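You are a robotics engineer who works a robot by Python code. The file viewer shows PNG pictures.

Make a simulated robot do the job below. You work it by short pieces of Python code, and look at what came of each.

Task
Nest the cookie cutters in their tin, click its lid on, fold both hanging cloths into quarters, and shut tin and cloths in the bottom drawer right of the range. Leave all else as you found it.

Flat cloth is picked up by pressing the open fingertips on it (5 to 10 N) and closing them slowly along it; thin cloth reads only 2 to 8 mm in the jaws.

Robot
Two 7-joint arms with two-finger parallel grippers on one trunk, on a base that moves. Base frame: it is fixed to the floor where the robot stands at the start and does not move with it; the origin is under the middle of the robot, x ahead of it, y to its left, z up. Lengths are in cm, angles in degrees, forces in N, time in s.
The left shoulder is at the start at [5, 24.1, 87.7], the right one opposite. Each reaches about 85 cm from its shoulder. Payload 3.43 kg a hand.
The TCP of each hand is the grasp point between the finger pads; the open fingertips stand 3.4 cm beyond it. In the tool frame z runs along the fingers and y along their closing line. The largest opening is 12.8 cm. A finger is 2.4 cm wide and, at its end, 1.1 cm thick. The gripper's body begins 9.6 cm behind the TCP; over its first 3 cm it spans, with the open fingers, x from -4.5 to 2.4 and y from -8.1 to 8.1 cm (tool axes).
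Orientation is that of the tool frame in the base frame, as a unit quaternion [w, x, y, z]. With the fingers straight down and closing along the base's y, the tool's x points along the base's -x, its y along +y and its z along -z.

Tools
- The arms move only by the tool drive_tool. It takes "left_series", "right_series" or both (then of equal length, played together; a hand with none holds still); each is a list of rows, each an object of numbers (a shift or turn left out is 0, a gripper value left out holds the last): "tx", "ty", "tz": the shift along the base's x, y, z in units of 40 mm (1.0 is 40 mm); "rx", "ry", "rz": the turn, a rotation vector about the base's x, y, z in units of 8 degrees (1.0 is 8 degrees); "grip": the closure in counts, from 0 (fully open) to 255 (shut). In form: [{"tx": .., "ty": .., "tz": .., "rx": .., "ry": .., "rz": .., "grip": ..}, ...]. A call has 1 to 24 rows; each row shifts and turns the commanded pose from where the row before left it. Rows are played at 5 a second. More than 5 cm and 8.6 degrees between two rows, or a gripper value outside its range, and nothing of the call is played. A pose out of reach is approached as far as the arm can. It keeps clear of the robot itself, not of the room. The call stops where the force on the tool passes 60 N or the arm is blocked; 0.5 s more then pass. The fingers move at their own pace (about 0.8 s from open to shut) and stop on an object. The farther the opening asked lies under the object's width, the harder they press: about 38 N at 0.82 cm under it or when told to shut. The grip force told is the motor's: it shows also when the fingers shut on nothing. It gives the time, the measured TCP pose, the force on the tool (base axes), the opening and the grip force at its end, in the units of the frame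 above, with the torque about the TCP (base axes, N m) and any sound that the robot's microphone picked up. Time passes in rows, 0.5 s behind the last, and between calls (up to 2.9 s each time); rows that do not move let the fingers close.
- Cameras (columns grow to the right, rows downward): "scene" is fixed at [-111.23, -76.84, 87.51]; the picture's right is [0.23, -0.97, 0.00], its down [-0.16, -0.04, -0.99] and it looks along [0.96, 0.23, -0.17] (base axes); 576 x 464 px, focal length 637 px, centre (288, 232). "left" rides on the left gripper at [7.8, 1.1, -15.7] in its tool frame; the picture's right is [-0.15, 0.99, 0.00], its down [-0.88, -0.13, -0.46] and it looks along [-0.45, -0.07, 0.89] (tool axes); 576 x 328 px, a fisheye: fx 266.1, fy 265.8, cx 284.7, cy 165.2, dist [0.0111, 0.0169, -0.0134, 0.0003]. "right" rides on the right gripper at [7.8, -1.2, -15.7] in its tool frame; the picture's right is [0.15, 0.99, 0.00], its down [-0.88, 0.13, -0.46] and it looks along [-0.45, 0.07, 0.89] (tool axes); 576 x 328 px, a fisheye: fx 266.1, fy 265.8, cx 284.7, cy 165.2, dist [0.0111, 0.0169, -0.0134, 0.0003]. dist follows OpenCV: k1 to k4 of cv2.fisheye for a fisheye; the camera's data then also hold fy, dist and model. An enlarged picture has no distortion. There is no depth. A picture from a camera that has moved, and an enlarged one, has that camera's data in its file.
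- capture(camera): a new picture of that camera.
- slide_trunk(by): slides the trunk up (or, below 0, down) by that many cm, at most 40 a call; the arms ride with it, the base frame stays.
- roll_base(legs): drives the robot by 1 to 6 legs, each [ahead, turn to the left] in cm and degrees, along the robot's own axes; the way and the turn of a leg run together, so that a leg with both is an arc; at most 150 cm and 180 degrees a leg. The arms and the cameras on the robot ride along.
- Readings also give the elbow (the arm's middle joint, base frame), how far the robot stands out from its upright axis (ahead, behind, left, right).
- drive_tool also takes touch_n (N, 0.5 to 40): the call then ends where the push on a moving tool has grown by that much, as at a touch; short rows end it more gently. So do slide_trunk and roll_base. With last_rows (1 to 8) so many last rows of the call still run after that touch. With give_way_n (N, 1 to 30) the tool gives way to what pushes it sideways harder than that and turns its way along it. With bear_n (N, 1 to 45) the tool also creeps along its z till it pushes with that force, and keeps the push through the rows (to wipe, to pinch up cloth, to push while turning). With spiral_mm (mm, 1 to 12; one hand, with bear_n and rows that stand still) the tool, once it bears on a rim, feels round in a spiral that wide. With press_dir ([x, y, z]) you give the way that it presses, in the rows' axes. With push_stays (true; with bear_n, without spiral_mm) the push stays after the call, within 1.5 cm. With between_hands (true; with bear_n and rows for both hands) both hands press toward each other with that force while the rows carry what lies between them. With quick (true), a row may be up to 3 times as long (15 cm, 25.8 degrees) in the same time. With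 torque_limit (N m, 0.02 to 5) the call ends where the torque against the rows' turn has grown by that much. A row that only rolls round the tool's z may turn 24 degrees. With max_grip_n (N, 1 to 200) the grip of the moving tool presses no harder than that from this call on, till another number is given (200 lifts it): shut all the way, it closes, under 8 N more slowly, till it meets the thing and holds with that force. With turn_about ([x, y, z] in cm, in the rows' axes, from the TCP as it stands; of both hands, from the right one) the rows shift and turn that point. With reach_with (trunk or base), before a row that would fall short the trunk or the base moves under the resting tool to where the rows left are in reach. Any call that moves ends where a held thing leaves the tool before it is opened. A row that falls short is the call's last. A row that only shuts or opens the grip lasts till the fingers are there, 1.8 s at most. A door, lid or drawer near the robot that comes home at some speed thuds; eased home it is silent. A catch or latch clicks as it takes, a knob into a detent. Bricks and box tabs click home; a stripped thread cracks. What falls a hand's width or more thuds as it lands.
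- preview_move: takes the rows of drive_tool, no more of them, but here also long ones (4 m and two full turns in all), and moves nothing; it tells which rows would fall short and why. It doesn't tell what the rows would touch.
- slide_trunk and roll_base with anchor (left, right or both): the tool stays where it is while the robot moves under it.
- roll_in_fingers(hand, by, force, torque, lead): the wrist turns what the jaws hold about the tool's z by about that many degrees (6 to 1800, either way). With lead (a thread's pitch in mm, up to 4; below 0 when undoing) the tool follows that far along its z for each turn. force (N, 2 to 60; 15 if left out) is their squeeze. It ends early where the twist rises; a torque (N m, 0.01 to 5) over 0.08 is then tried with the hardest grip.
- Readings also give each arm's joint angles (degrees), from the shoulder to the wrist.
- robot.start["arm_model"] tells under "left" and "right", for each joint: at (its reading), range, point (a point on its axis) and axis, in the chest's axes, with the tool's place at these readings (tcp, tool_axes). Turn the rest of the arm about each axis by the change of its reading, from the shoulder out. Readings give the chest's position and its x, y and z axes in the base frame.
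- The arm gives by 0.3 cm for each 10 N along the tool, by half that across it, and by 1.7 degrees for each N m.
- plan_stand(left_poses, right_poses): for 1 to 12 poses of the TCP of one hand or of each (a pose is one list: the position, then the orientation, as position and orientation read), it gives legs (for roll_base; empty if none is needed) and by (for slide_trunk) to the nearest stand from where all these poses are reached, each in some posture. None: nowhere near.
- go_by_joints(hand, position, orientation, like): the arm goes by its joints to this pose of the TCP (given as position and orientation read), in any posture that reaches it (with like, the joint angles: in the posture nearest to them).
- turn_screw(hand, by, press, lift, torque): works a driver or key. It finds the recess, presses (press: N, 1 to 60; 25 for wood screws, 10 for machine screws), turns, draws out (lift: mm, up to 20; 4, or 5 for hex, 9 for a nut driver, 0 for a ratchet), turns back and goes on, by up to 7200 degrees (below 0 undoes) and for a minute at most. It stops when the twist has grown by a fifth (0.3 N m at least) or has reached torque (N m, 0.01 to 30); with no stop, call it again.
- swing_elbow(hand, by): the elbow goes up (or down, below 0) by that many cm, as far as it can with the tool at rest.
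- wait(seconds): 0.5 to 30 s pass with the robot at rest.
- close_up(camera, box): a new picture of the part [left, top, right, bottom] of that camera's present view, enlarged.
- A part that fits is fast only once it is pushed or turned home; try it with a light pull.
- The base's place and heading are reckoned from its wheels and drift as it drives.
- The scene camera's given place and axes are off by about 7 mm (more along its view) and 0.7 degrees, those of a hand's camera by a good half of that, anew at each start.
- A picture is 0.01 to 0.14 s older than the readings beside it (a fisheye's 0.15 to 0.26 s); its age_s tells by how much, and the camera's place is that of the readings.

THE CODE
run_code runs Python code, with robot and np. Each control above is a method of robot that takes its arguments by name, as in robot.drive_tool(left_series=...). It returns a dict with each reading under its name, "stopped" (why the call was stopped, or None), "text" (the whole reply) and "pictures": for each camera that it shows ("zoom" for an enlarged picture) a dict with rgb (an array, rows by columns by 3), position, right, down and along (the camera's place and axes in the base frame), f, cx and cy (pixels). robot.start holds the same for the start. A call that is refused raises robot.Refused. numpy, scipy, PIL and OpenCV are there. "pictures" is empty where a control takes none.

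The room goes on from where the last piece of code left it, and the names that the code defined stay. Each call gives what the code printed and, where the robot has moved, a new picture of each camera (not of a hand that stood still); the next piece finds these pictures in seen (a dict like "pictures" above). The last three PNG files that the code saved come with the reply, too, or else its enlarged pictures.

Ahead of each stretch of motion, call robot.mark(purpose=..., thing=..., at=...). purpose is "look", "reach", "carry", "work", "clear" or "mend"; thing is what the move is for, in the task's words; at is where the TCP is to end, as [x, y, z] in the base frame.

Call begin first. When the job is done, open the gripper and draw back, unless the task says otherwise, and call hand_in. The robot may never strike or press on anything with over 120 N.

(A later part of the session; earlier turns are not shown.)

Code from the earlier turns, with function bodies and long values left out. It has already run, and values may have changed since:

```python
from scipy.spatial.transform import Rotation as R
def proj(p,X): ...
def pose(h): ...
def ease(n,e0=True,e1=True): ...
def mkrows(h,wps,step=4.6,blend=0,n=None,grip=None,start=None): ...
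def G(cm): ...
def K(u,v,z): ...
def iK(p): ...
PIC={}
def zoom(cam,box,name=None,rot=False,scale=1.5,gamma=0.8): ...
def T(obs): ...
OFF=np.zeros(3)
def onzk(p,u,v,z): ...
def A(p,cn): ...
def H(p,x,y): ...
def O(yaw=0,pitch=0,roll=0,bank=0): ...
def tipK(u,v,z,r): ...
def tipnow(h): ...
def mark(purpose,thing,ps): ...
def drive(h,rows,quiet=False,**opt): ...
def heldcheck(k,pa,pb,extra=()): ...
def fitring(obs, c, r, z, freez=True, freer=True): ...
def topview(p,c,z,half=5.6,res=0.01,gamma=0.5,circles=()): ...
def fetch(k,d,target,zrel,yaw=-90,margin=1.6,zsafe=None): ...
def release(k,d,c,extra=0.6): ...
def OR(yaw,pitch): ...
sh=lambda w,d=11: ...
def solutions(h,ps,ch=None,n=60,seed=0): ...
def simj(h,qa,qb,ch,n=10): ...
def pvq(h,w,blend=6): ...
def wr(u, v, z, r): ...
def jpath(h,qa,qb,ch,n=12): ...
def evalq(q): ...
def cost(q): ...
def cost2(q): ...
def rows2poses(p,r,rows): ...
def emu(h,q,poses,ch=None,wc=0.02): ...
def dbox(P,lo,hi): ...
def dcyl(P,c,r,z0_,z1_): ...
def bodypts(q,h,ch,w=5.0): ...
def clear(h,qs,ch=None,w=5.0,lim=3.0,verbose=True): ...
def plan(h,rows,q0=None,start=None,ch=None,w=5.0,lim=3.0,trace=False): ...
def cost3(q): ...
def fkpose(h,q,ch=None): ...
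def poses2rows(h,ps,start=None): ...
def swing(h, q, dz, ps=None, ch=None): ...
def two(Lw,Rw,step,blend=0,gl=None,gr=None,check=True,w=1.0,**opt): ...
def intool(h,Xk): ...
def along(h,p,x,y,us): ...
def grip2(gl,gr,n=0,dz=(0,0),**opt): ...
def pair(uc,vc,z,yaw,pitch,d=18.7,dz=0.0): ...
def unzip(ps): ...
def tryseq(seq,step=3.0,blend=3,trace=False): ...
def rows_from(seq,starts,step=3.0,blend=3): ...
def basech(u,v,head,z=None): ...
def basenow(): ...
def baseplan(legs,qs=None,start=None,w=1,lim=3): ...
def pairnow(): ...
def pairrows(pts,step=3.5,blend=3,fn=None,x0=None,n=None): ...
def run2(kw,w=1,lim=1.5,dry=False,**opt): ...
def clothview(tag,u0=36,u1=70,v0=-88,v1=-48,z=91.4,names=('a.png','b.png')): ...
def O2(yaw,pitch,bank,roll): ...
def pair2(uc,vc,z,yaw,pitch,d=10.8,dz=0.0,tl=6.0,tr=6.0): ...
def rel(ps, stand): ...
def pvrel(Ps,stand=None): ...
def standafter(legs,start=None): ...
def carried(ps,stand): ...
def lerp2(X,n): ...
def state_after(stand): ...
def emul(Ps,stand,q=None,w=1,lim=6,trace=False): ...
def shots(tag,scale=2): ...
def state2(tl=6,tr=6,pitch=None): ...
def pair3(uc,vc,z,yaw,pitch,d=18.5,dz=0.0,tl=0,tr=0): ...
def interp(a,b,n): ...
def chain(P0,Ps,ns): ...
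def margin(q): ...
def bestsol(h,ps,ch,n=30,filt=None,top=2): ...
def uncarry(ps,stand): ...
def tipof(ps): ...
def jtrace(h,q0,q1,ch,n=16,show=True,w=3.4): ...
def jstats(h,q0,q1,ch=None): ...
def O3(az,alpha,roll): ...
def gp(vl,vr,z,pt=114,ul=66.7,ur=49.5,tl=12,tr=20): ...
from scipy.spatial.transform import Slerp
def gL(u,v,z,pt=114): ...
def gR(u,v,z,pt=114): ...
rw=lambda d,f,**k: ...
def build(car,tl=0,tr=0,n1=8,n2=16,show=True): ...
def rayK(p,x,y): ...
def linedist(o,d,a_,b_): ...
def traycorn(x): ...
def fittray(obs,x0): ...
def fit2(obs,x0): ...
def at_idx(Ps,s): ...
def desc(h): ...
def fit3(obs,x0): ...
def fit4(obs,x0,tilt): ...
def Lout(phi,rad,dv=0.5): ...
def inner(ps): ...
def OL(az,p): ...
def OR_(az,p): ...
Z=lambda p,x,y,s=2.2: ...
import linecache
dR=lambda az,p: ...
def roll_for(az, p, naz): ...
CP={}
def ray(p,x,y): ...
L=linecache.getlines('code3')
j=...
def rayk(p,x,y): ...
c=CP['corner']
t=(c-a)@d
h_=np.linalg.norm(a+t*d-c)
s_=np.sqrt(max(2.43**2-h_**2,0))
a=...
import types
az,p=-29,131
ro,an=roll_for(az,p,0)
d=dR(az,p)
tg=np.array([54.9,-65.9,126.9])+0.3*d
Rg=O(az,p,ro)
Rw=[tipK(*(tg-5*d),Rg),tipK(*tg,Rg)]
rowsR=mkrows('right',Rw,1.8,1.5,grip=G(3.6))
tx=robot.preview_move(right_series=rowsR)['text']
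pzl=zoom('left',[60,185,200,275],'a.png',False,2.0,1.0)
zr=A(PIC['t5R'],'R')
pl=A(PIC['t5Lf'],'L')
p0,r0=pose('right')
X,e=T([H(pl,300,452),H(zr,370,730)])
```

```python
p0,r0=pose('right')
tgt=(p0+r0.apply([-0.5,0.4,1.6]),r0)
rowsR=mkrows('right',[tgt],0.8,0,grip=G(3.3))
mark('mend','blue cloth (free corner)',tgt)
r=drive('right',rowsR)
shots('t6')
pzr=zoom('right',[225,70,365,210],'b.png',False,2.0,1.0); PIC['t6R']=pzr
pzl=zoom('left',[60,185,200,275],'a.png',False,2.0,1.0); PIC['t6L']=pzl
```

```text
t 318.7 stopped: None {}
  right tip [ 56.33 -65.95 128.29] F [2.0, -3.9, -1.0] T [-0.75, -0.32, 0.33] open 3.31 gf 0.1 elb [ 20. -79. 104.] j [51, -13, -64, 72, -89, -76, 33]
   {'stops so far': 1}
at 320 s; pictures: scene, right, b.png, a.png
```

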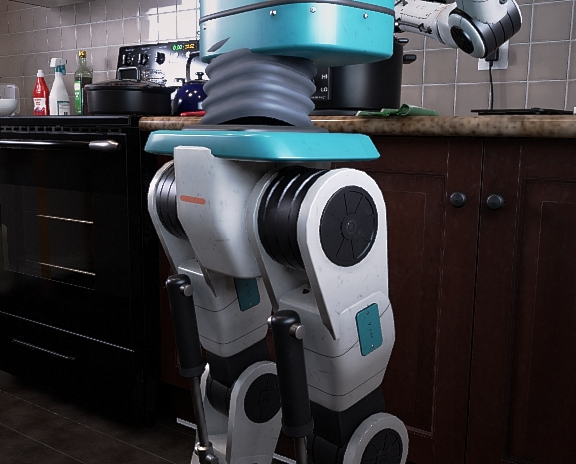

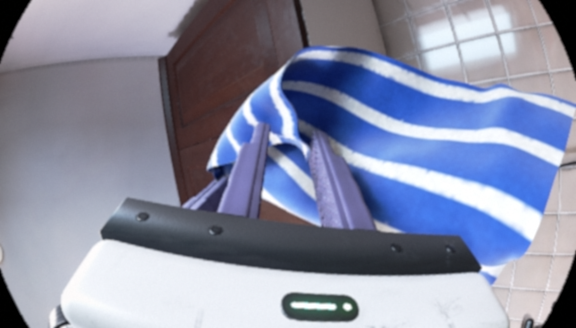

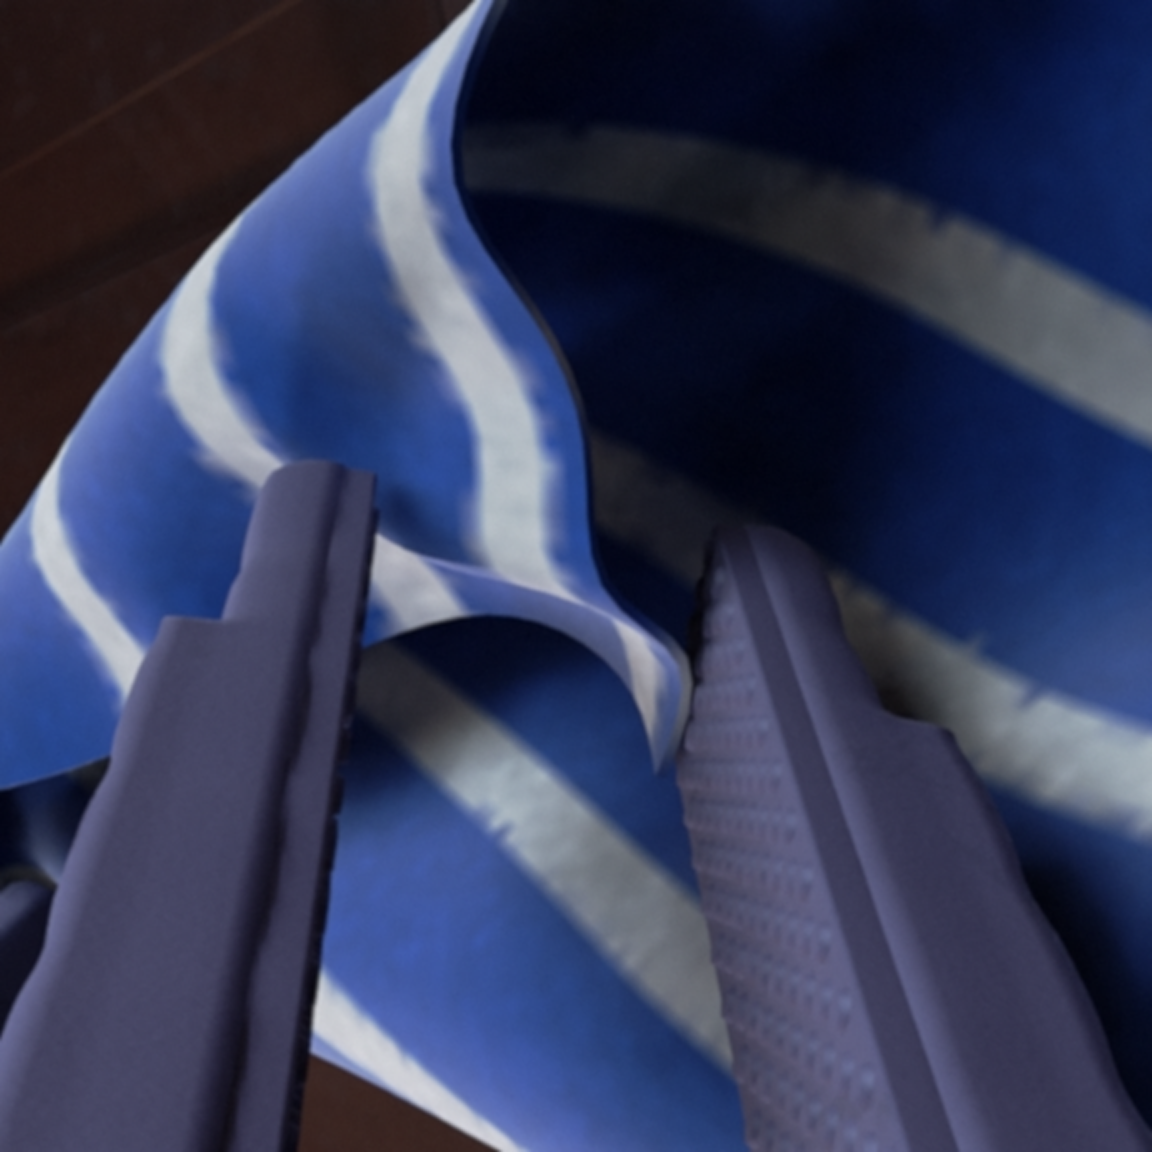

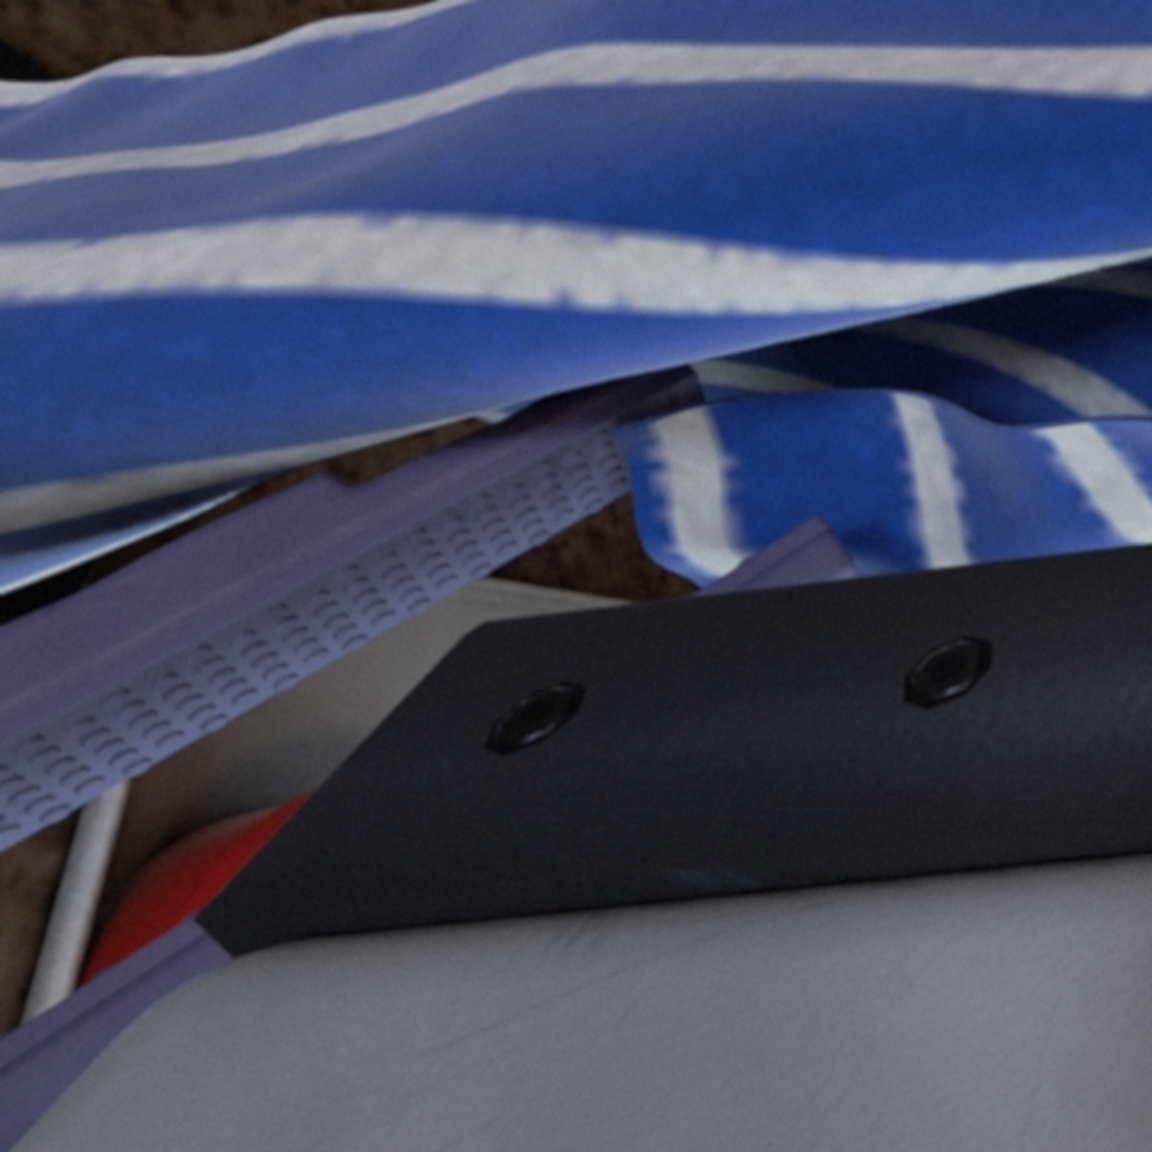

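```python
p0,r0=pose('right')
tgt=(p0+r0.apply([0,0.4,0]),r0)
rowsR=mkrows('right',[tgt],0.8,0,n=2,grip=G(5.0))+[{}]
mark('mend','blue cloth (free corner)',tgt)
r=drive('right',rowsR)
shots('t7')
pzr=zoom('right',[225,70,365,210],'b.png',False,2.0,1.0); PIC['t7R']=pzr
pzl=zoom('left',[60,185,200,275],'a.png',False,2.0,1.0); PIC['t7L']=pzl
```

```text
t 321.0 stopped: None {}
  right tip [ 56.7  -65.83 128.03] F [1.4, -3.3, 0.2] T [-0.66, -0.23, 0.2] open 5.0 gf 0.0 elb [ 20. -79. 104.] j [51, -14, -64, 70, -89, -76, 34]
   {'stops so far': 1}
at 322 s; pictures: scene, right, b.png, a.png
```

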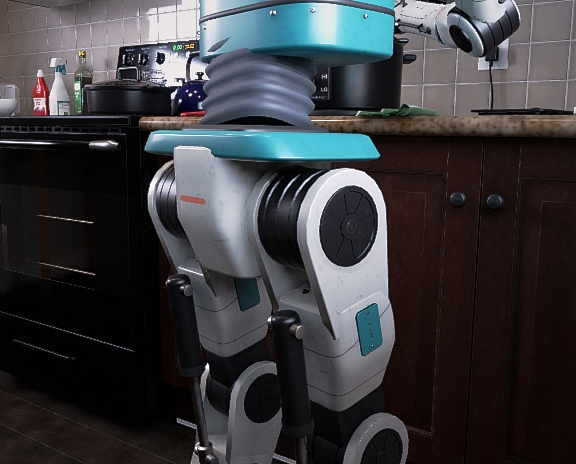

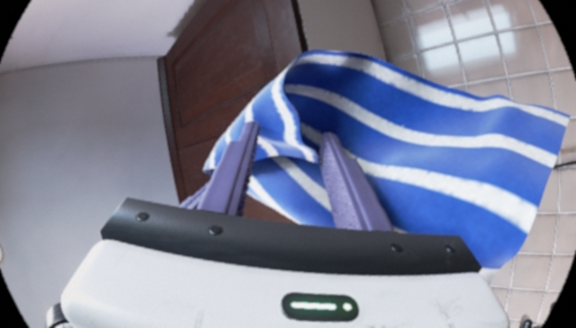

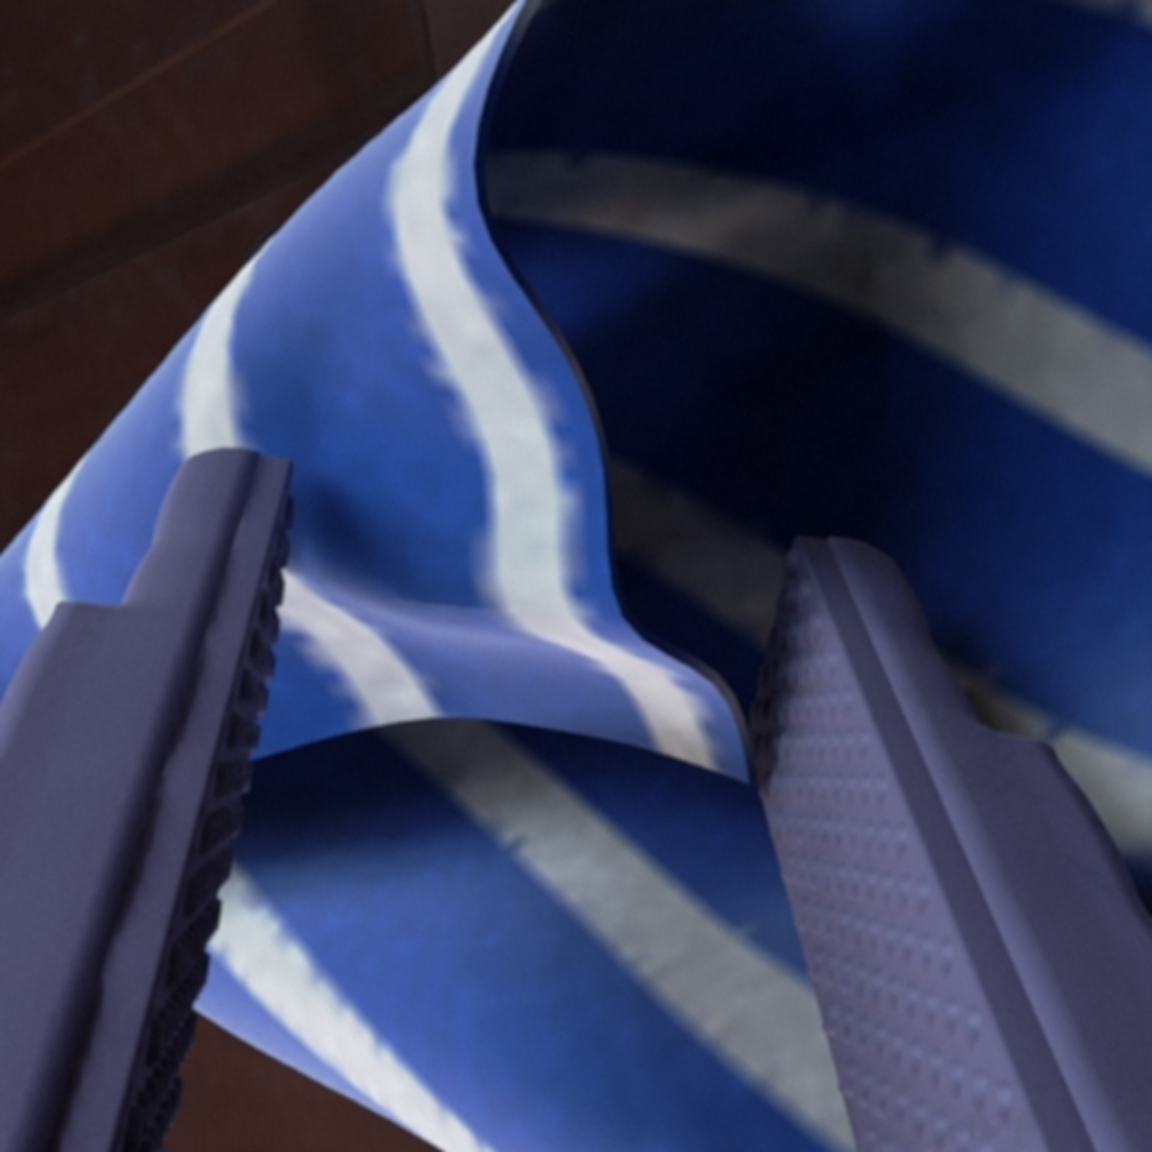

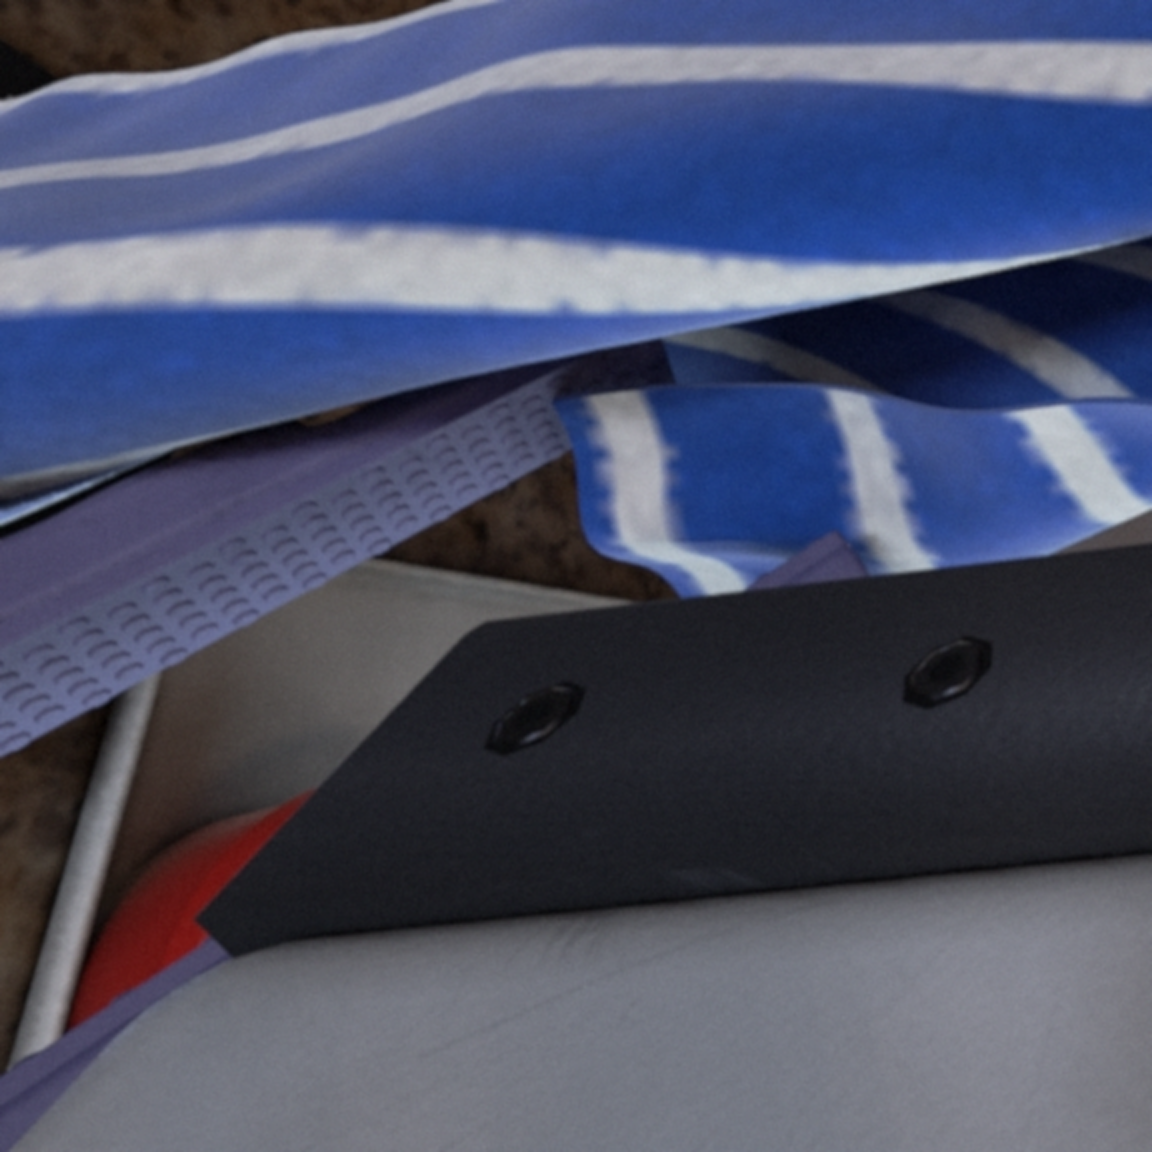

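```python
p0,r0=pose('right')
tgt=(p0+r0.apply([-0.2,0.2,-1.6]),r0)
rowsR=mkrows('right',[tgt],0.8,0,n=2)
mark('mend','blue cloth (free corner)',tgt)
r=drive('right',rowsR)
shots('t8')
pzr=zoom('right',[225,70,365,210],'b.png',False,2.0,1.0); PIC['t8R']=pzr
pzl=zoom('left',[60,185,200,275],'a.png',False,2.0,1.0); PIC['t8L']=pzl
```

```text
t 323.4 stopped: None {}
  right tip [ 55.78 -65.02 126.95] F [2.7, -4.7, 0.2] T [-0.67, -0.25, 0.17] open 5.0 gf 0.0 elb [ 21. -79. 104.] j [52, -13, -68, 71, -87, -79, 34]
   {'stops so far': 1}
at 324 s; pictures: scene, right, b.png, a.png
```

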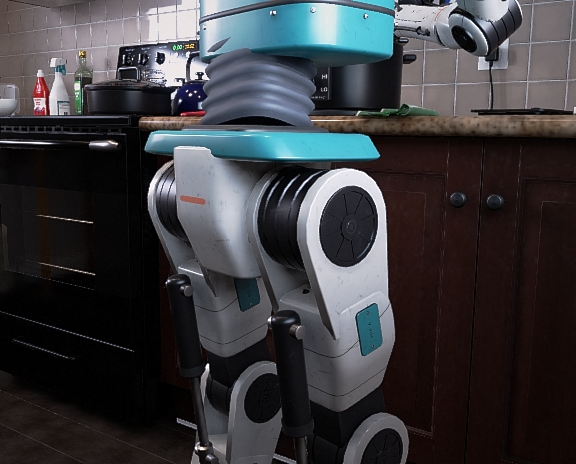

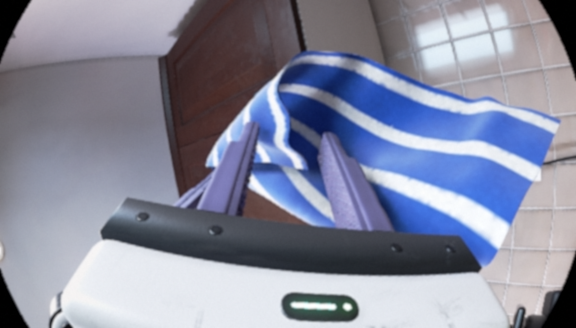

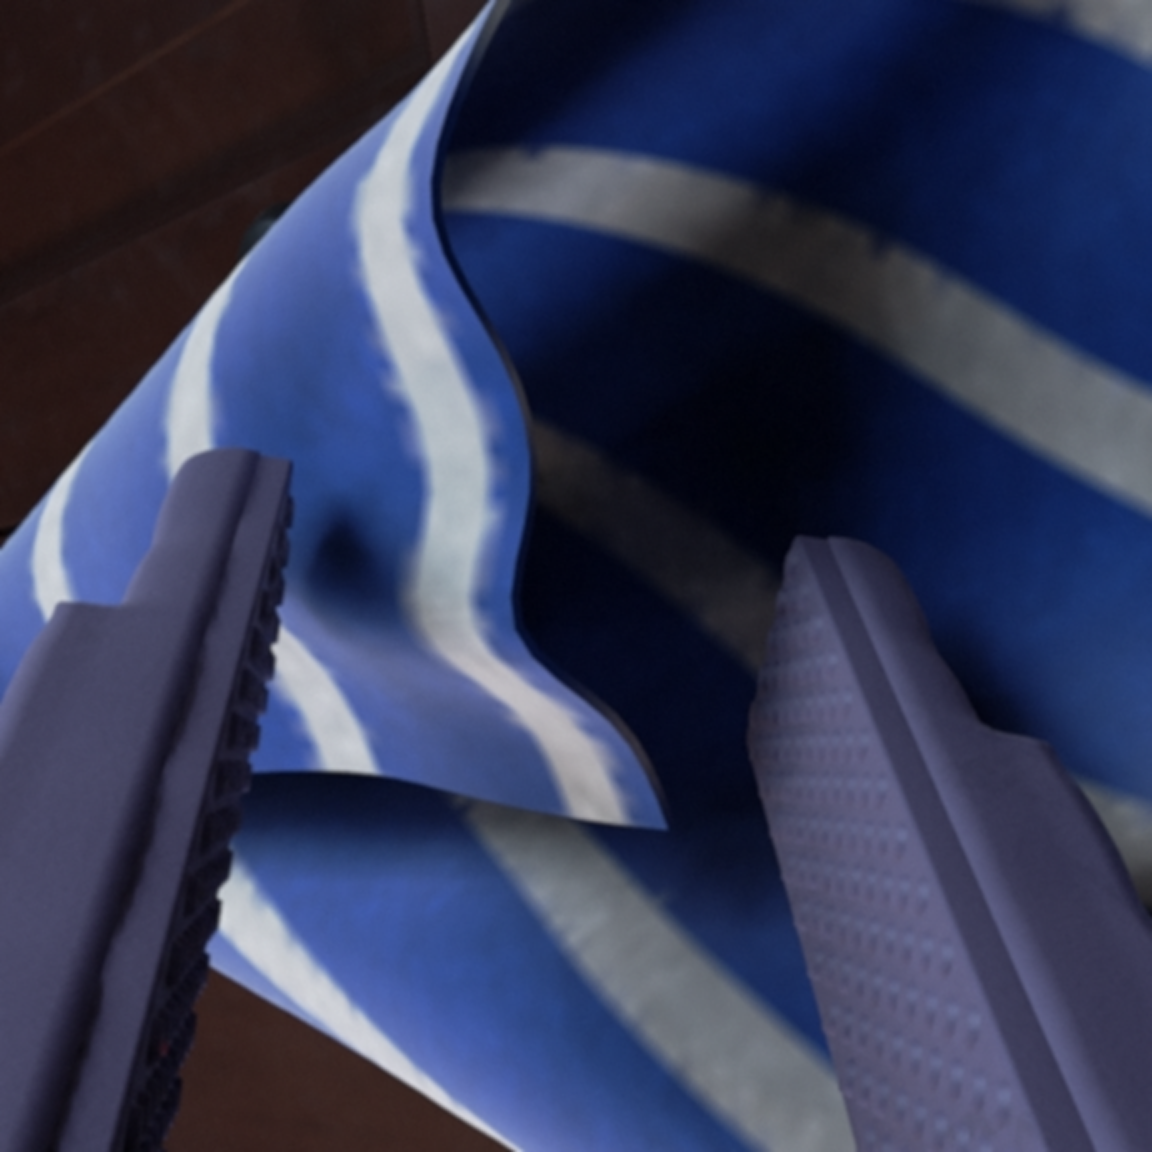

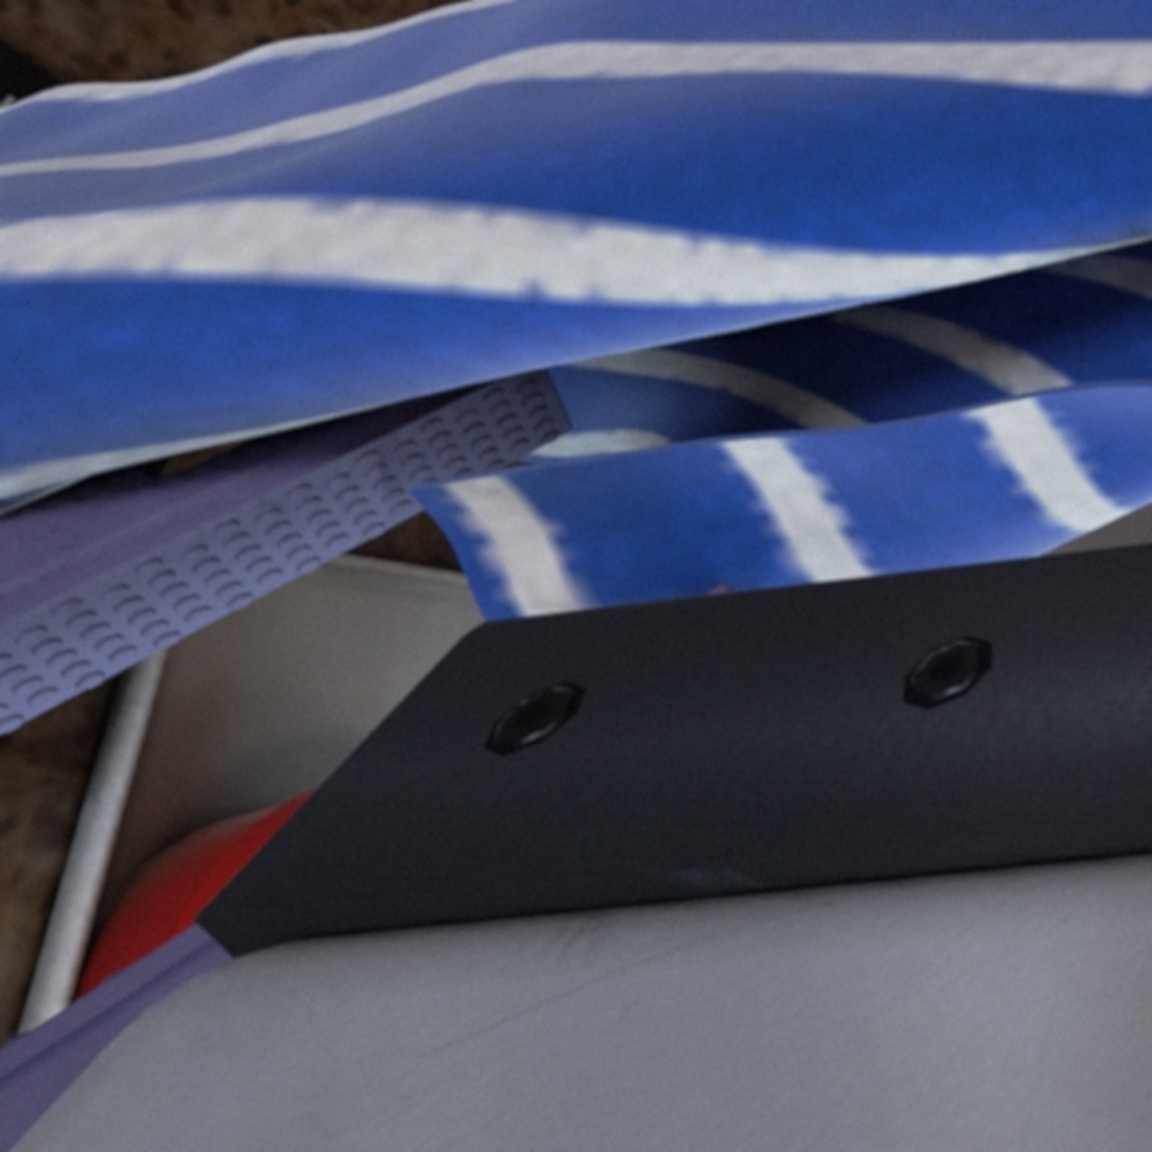

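```python
zr=A(PIC['t8R'],'R'); zl=A(PIC['t8L'],'L'); p0,r0=pose('right')
for nm,a,b in(('corner',(410,487),(668,828)),('s1',(475,478),(600,821)),('s2',(755,440),(352,772))):
    X,e=T([H(zl,*a),H(zr,*b)]); print(nm,X.round(1),e,r0.inv().apply(K(*X)-p0).round(2))
```

```text
corner [ 55.4 -62.7 125.1] [0.06, 0.06] [-1.17  1.51  1.08]
s1 [ 55.4 -62.8 126. ] [0.08, 0.08] [-1.51  0.92  1.72]
s2 [ 55.3 -63.5 130. ] [0.11, 0.11] [-2.77 -1.64  4.55]
at 324 s; pictures: none, as the robot has not moved
```

```python
d1=r0.apply([-0.6,0,0.1]); d2=r0.apply([0,0.9,0])
rows=[rw(d1,0.25),rw(d2,0.25/3,grip=G(4.0)),rw(d2,0.25/3,grip=G(3.0)),rw(d2,0.25/3,grip=G(2.0)),dict(grip=G(1.3)),dict(grip=255),{}]
mark('mend','blue cloth (free corner)',(p0+d1+d2,r0))
r=drive('right',rows)
shots('t9')
pzr=zoom('right',[225,70,365,210],'b.png',False,2.0,1.0); PIC['t9R']=pzr
pzl=zoom('left',[60,185,200,275],'a.png',False,2.0,1.0); PIC['t9L']=pzl
```

```text
t 327.2 stopped: None {}
  right tip [ 56.53 -64.26 126.83] F [1.6, -4.1, -0.9] T [-0.8, -0.26, 0.34] open 0.18 gf 38.0 elb [ 22. -79. 106.] j [56, -14, -73, 66, -82, -83, 36]
   {'left_mean force': [2.74, -2.37, 0.74], 'right_mean force': [1.76, -4.06, -1.09], 'stops so far': 1}
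at 329 s; pictures: scene, right, b.png, a.png
```

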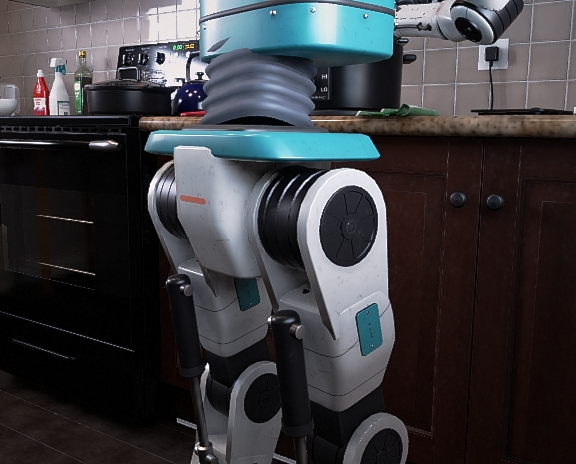

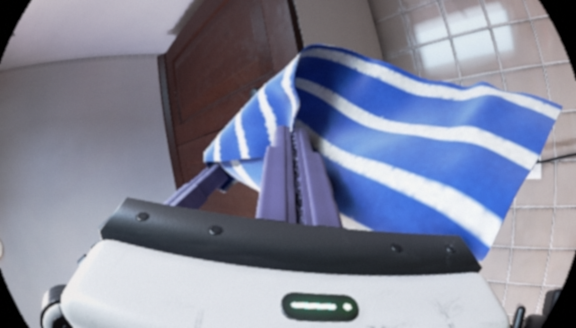

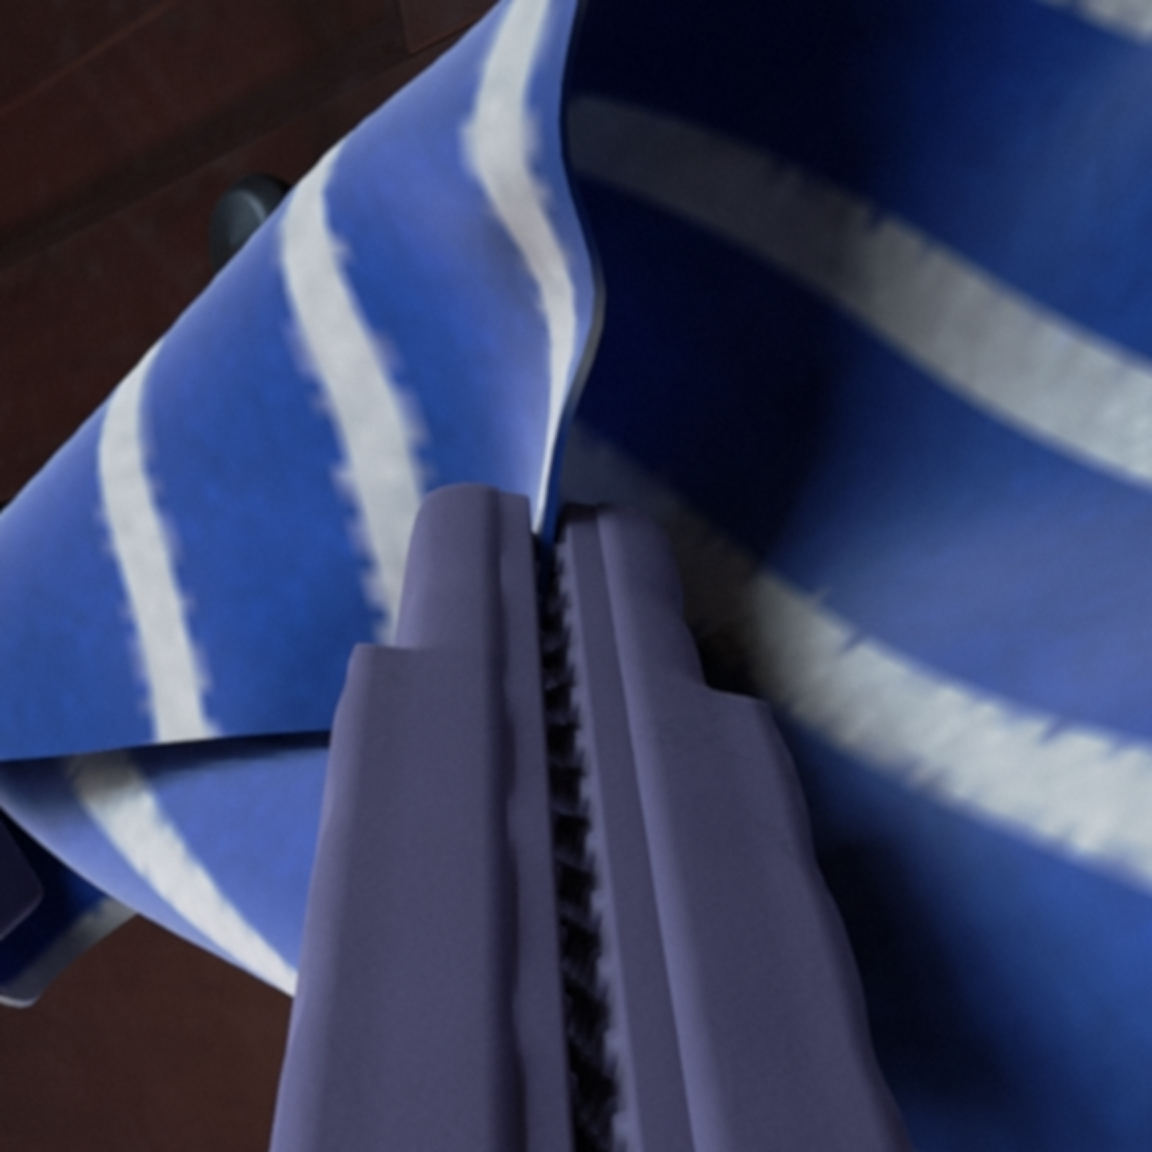

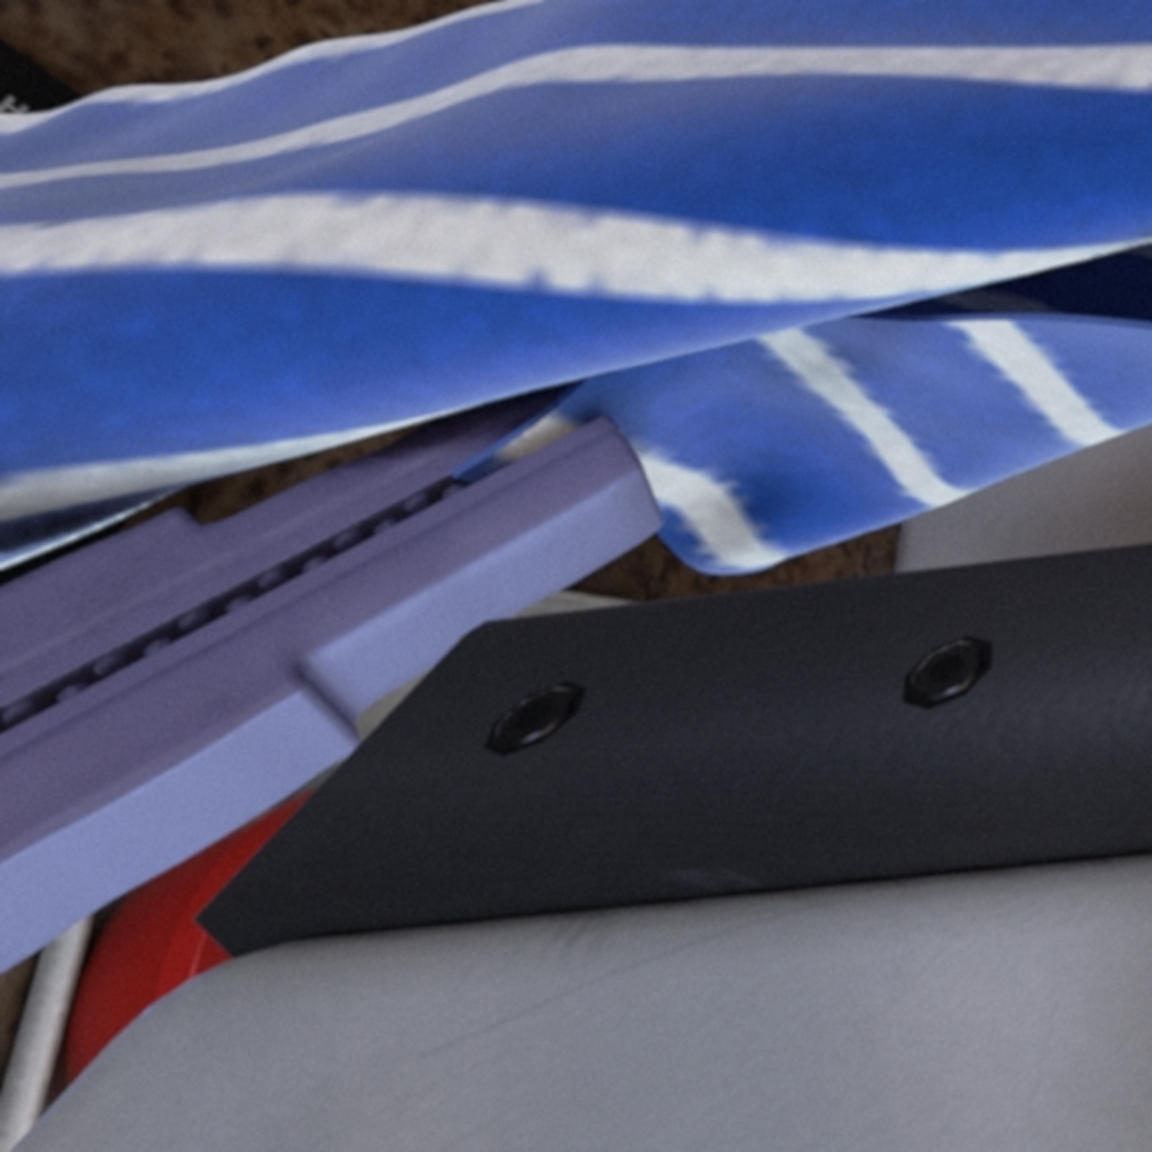

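```python
CRt=np.array([-0.9,0,1.1])
def cornerR(ps=None):
    p,rr=ps or pose('right'); return iK(p+rr.apply(CRt))
def posR(c,rr): return (K(*c)-rr.apply(CRt),rr)
def pair4(u,vL,z,pitch,D=19.2,azL=0,azR=45,pR=None,bk=0,du=0,dz=0):
    pR=pitch+8 if pR is None or pR<0 else pR
    L=tipK(u,vL,z,O(azL,pitch,90)); c=np.array([u-2*np.sin(np.radians(pitch))+du,vL-D,z+2*np.cos(np.radians(pitch))+dz])
    return L,posR(c,O(azR,pR,-90+bk))
print(cornerR(),np.linalg.norm(cornerR()-tipnow('left')))
def spread(S,n=22):
    L0,R0=pose('left'),pose('right'); t0=tipof(L0); t1=tipof(S[0]); d0=cornerR(R0)-t0; d1=cornerR(S[1])-t1
    sl=Slerp([0,1],R.concatenate([L0[1],S[0][1]])); sr=Slerp([0,1],R.concatenate([R0[1],S[1][1]])); Ls=[];Rs=[]
    n0,n1=np.linalg.norm(d0),np.linalg.norm(d1); an=np.arccos(d0@d1/n0/n1)
    for s in ease(n)[1:]:
        t=t0+(t1-t0)*np.array([s,s,s**1.3]); dd=(np.sin((1-s)*an)*d0/n0+np.sin(s*an)*d1/n1)/np.sin(an)*(n0+(n1-n0)*s-0.8*np.sin(np.pi*s))
        Ls.append(tipK(*t,sl(s))); Rs.append(posR(t+dd,sr(s)))
    return dict(left_series=poses2rows('left',Ls),right_series=poses2rows('right',Rs))
for azL,azR,pR,bk in((0,45,62,0),(-5,45,65,12),(-5,40,60,-12)):
    S=pair4(46,-63.8,126.5,55,18.9,azL,azR,pR,bk)
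    print(azL,azR,pR,bk,'right x',iK(S[1][1].apply([1,0,0])).round(2),'hem dir',iK(S[1][1].apply([-0.545,0,0.839])).round(2))
    kw=spread(S); run2(kw,w=0.3,lim=4,dry=True)
```

```text
[ 55.04 -62.63 125.74] 18.46621642775845
0 45 62 0 right x [ 0.71 -0.71 -0.  ] hem dir [ 0.14  0.91 -0.39]
left 22 rows; max err 0.0 0.0 end q [136.  15. -96. 109.  81. -97.  14.] elbow [ 30. -34. 144.]
   left close: {}
right 22 rows; max err 11.9 14.4 end q [ 154.   47. -146.  101.   -4.   35.   33.] elbow [   0. -106.  141.]
   right close: {}
  -> every row is in reach
-5 45 65 12 right x [ 0.63 -0.75 -0.19] hem dir [ 0.19  0.95 -0.25]
left 22 rows; max err 0.0 0.0 end q [136.  19. -95. 113.  80. -94.  10.] elbow [ 30. -32. 144.]
   left close: {}
right 22 rows; max err 0.0 0.0 end q [ 120.   62.  -99.  103.  132.  -42. -104.] elbow [   2. -111.  130.]
   right close: {}
  -> every row is in reach
-5 40 60 -12 right x [ 0.71 -0.68  0.18] hem dir [ 0.17  0.84 -0.52]
left 22 rows; max err 0.0 0.0 end q [136.  19. -95. 113.  80. -94.  10.] elbow [ 30. -32. 144.]
   left close: {}
right 22 rows; max err 0.0 0.0 end q [ 131.   59. -109.  104.  128.  -42. -118.] elbow [   2. -110.  134.]
   right close: {}
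  -> every row is in reach
at 329 s; pictures: scene
```

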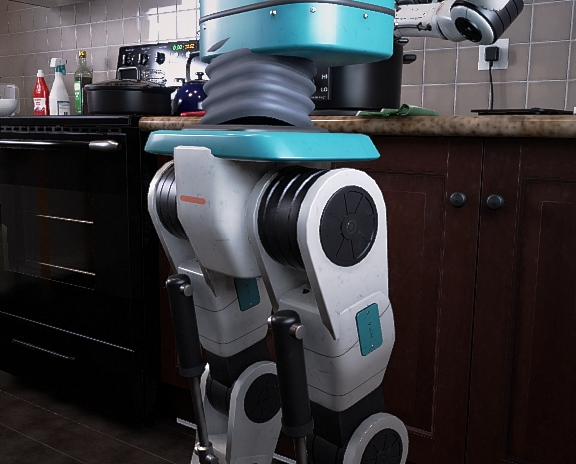

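```python
def spread(S,Rm,n=24,sm=0.5):
    L0,R0=pose('left'),pose('right'); t0=tipof(L0); t1=tipof(S[0]); d0=cornerR(R0)-t0; d1=cornerR(S[1])-t1
    sl=Slerp([0,1],R.concatenate([L0[1],S[0][1]])); sr=Slerp([0,sm,1],R.concatenate([R0[1],Rm,S[1][1]])); Ls=[];Rs=[]
    n0,n1=np.linalg.norm(d0),np.linalg.norm(d1); an=np.arccos(d0@d1/n0/n1)
    for s in ease(n)[1:]:
        t=t0+(t1-t0)*np.array([s,s,s**1.3]); dd=(np.sin((1-s)*an)*d0/n0+np.sin(s*an)*d1/n1)/np.sin(an)*(n0+(n1-n0)*s-0.8*np.sin(np.pi*s))
        b=min(0.2,s,1-s); Ls.append(tipK(*t,sl(s))); Rs.append(posR(t+dd,sr(np.clip(s+b*np.linspace(-1,1,7),0,1)).mean()))
    return dict(left_series=poses2rows('left',Ls),right_series=poses2rows('right',Rs))
for azL,azR,pR,bk,Rm,sm in((-5,35,60,10,O(-8,75,-65),0.58),(-5,40,60,10,O(0,70,-70),0.62)):
    S=pair4(46,-63.8,126.5,55,18.9,azL,azR,pR,bk)
    kw=spread(S,Rm,24,sm); print('max rot',max(np.linalg.norm([r_['rx'],r_['ry'],r_['rz']])*8 for r_ in kw['right_series']))
    plan('right',kw['right_series'],w=0.3,lim=4,trace=True); print(robot.preview_move(**kw)['text'][:200])
```

```text
Traceback (most recent call last):
  File "code209", line 11, in <module>
    kw=spread(S,Rm,24,sm); print('max rot',max(np.linalg.norm([r_['rx'],r_['ry'],r_['rz']])*8 for r_ in kw['right_series']))
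  File "code209", line 7, in spread
    b=min(0.2,s,1-s); Ls.append(tipK(*t,sl(s))); Rs.append(posR(t+dd,sr(np.clip(s+b*np.linspace(-1,1,7),0,1)).mean()))
                                        ~~^^^
ValueError: Interpolation times must be within the range [0, 1], both inclusive.
at 329 s; pictures: none, as the robot has not moved
```

```python
def spread(S,Rm,n=24,sm=0.5):
    L0,R0=pose('left'),pose('right'); t0=tipof(L0); t1=tipof(S[0]); d0=cornerR(R0)-t0; d1=cornerR(S[1])-t1
    sl=Slerp([0,1],R.concatenate([L0[1],S[0][1]])); sr=Slerp([0,sm,1],R.concatenate([R0[1],Rm,S[1][1]])); Ls=[];Rs=[]
    n0,n1=np.linalg.norm(d0),np.linalg.norm(d1); an=np.arccos(d0@d1/n0/n1)
    for s in np.clip(ease(n)[1:],0,1):
        t=t0+(t1-t0)*np.array([s,s,s**1.3]); dd=(np.sin((1-s)*an)*d0/n0+np.sin(s*an)*d1/n1)/np.sin(an)*(n0+(n1-n0)*s-0.8*np.sin(np.pi*s))
        b=min(0.2,s,1-s); Ls.append(tipK(*t,sl(s))); Rs.append(posR(t+dd,sr(np.clip(s+b*np.linspace(-1,1,7),0,1)).mean()))
    return dict(left_series=poses2rows('left',Ls),right_series=poses2rows('right',Rs))
for azL,azR,pR,bk,Rm,sm in((-5,35,60,10,O(-8,75,-65),0.58),(-5,40,60,10,O(0,70,-70),0.62)):
    S=pair4(46,-63.8,126.5,55,18.9,azL,azR,pR,bk)
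    kw=spread(S,Rm,24,sm); print('max rot',max(np.linalg.norm([r_['rx'],r_['ry'],r_['rz']])*8 for r_ in kw['right_series']))
    plan('right',kw['right_series'],w=0.3,lim=4,trace=True); print(robot.preview_move(**kw)['text'][:200])
```

```text
max rot 5.597165111018255
right 24 rows; max err 0.0 0.0 end q [ 65.  30. -14. 108.  74. -95. -78.] elbow [  16. -103.  113.]
      [ 55. -12. -72.  71. -80. -82.  33.] [ 21. -80. 106.] [ 38. -55. 110.]
      [ 53.  -8. -71.  79. -76. -80.  27.] [ 21. -82. 105.] [ 36. -56. 111.]
      [ 52.  -5. -69.  88. -72. -78.  21.] [ 20. -83. 104.] [ 34. -58. 112.]
      [ 50.  -2. -67.  95. -66. -77.  15.] [ 20. -85. 103.] [ 33. -60. 113.]
      [ 49.   1. -65. 102. -60. -77.   8.] [ 19. -86. 103.] [ 31. -61. 115.]
      [ 48.   3. -62. 107. -54. -78.   2.] [ 18. -87. 103.] [ 30. -63. 117.]
      [ 48.   4. -60. 112. -47. -79.  -3.] [ 18. -88. 102.] [ 28. -65. 118.]
      [ 48.   6. -57. 117. -40. -81.  -9.] [ 18. -89. 103.] [ 27. -66. 120.]
      [ 49.   7. -53. 120. -32. -84. -14.] [ 18. -90. 103.] [ 26. -68. 122.]
      [ 49.   8. -50. 123. -25. -86. -18.] [ 18. -90. 103.] [ 25. -70. 124.]
      [ 50.   9. -46. 126. -17. -89. -22.] [ 18. -91. 104.] [ 25. -72. 125.]
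      [ 51.  11. -42. 128. -10. -91. -26.] [ 18. -92. 104.] [ 24. -74. 127.]
      [ 52.  13. -38. 129.  -2. -93. -29.] [ 18. -93. 105.] [ 24. -76. 128.]
      [ 53.  15. -34. 130.   7. -94. -33.] [ 18. -95. 106.] [ 24. -78. 130.]
      [ 54.  17. -30. 130.  15. -95. -36.] [ 18. -96. 106.] [ 23. -80. 131.]
      [ 55.  19. -27. 129.  23. -94. -40.] [ 17. -97. 107.] [ 23. -82. 132.]
      [ 56.  21. -23. 128.  32. -94. -44.] [ 17. -98. 108.] [ 23. -84. 133.]
      [ 57.  24. -20. 126.  40. -93. -49.] [ 17. -99. 108.] [ 24. -86. 135.]
      [ 58.  26. -17. 124.  48. -92. -54.] [  16. -100.  109.] [ 24. -89. 136.]
      [ 59.  27. -15. 121.  55. -92. -60.] [  16. -101.  110.] [ 25. -91. 137.]
      [ 61.  29. -14. 117.  62. -92. -66.] [  16. -102.  111.] [ 25. -93. 138.]
      [ 63.  30. -13. 113.  68. -93. -72.] [  16. -102.  112.] [ 26. -94. 139.]
      [ 64.  30. -13. 110.  72. -94. -76.] [  16. -103.  113.] [ 27. -95. 139.]
      [ 65.  30. -14. 108.  74. -95. -78.] [  16. -103.  113.] [ 27. -96. 140.]
   right close: {}
every row is in reach
max rot 5.423255406119097
right 24 rows; max err 0.0 0.0 end q [ 67.  35. -18. 104.  82. -90. -83.] elbow [  15. -105.  114.]
      [ 55. -12. -72.  72. -80. -82.  33.] [ 21. -80. 106.] [ 38. -55. 110.]
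      [ 53.  -8. -71.  80. -76. -79.  27.] [ 21. -82. 105.] [ 36. -57. 111.]
      [ 52.  -4. -69.  89. -71. -77.  20.] [ 20. -84. 104.] [ 34. -59. 112.]
      [ 50.  -0. -67.  97. -65. -76.  14.] [ 19. -86. 103.] [ 32. -61. 113.]
      [ 49.   3. -65. 104. -58. -75.   7.] [ 19. -88. 103.] [ 31. -63. 115.]
      [ 49.   6. -62. 110. -50. -75.   1.] [ 18. -89. 103.] [ 29. -65. 117.]
      [ 49.   8. -60. 115. -42. -76.  -5.] [ 18. -90. 103.] [ 28. -66. 118.]
      [ 49.  10. -57. 119. -34. -78. -10.] [ 18. -91. 103.] [ 27. -68. 120.]
      [ 50.  12. -54. 123. -25. -81. -15.] [ 18. -93. 104.] [ 26. -70. 122.]
      [ 52.  14. -50. 126. -17. -84. -19.] [ 18. -93. 105.] [ 25. -72. 124.]
      [ 53.  16. -46. 128.  -8. -86. -23.] [ 18. -95. 105.] [ 25. -74. 126.]
      [ 54.  17. -42. 129.   1. -88. -26.] [ 18. -96. 106.] [ 24. -76. 128.]
      [ 56.  20. -39. 129.  10. -89. -30.] [ 18. -97. 107.] [ 24. -78. 129.]
      [ 57.  22. -35. 129.  18. -90. -33.] [ 17. -98. 108.] [ 24. -80. 131.]
      [ 58.  24. -31. 129.  27. -90. -36.] [ 17. -99. 109.] [ 24. -82. 132.]
      [ 59.  27. -28. 127.  35. -89. -40.] [  16. -101.  110.] [ 24. -84. 133.]
      [ 60.  29. -25. 125.  43. -88. -45.] [  16. -102.  110.] [ 24. -86. 134.]
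      [ 61.  31. -23. 123.  50. -88. -50.] [  15. -103.  111.] [ 25. -88. 135.]
      [ 62.  33. -21. 120.  58. -87. -56.] [  15. -103.  111.] [ 25. -90. 136.]
      [ 62.  34. -19. 117.  65. -86. -63.] [  14. -104.  112.] [ 26. -92. 137.]
      [ 63.  35. -18. 113.  71. -87. -69.] [  14. -104.  113.] [ 26. -94. 138.]
      [ 65.  35. -18. 109.  77. -88. -76.] [  14. -104.  113.] [ 27. -96. 139.]
      [ 66.  35. -18. 106.  80. -89. -80.] [  14. -105.  114.] [ 28. -97. 140.]
      [ 67.  35. -18. 104.  82. -90. -83.] [  15. -105.  114.] [ 28. -97. 140.]
   right close: {}
every row is in reach
at 329 s; pictures: scene
```

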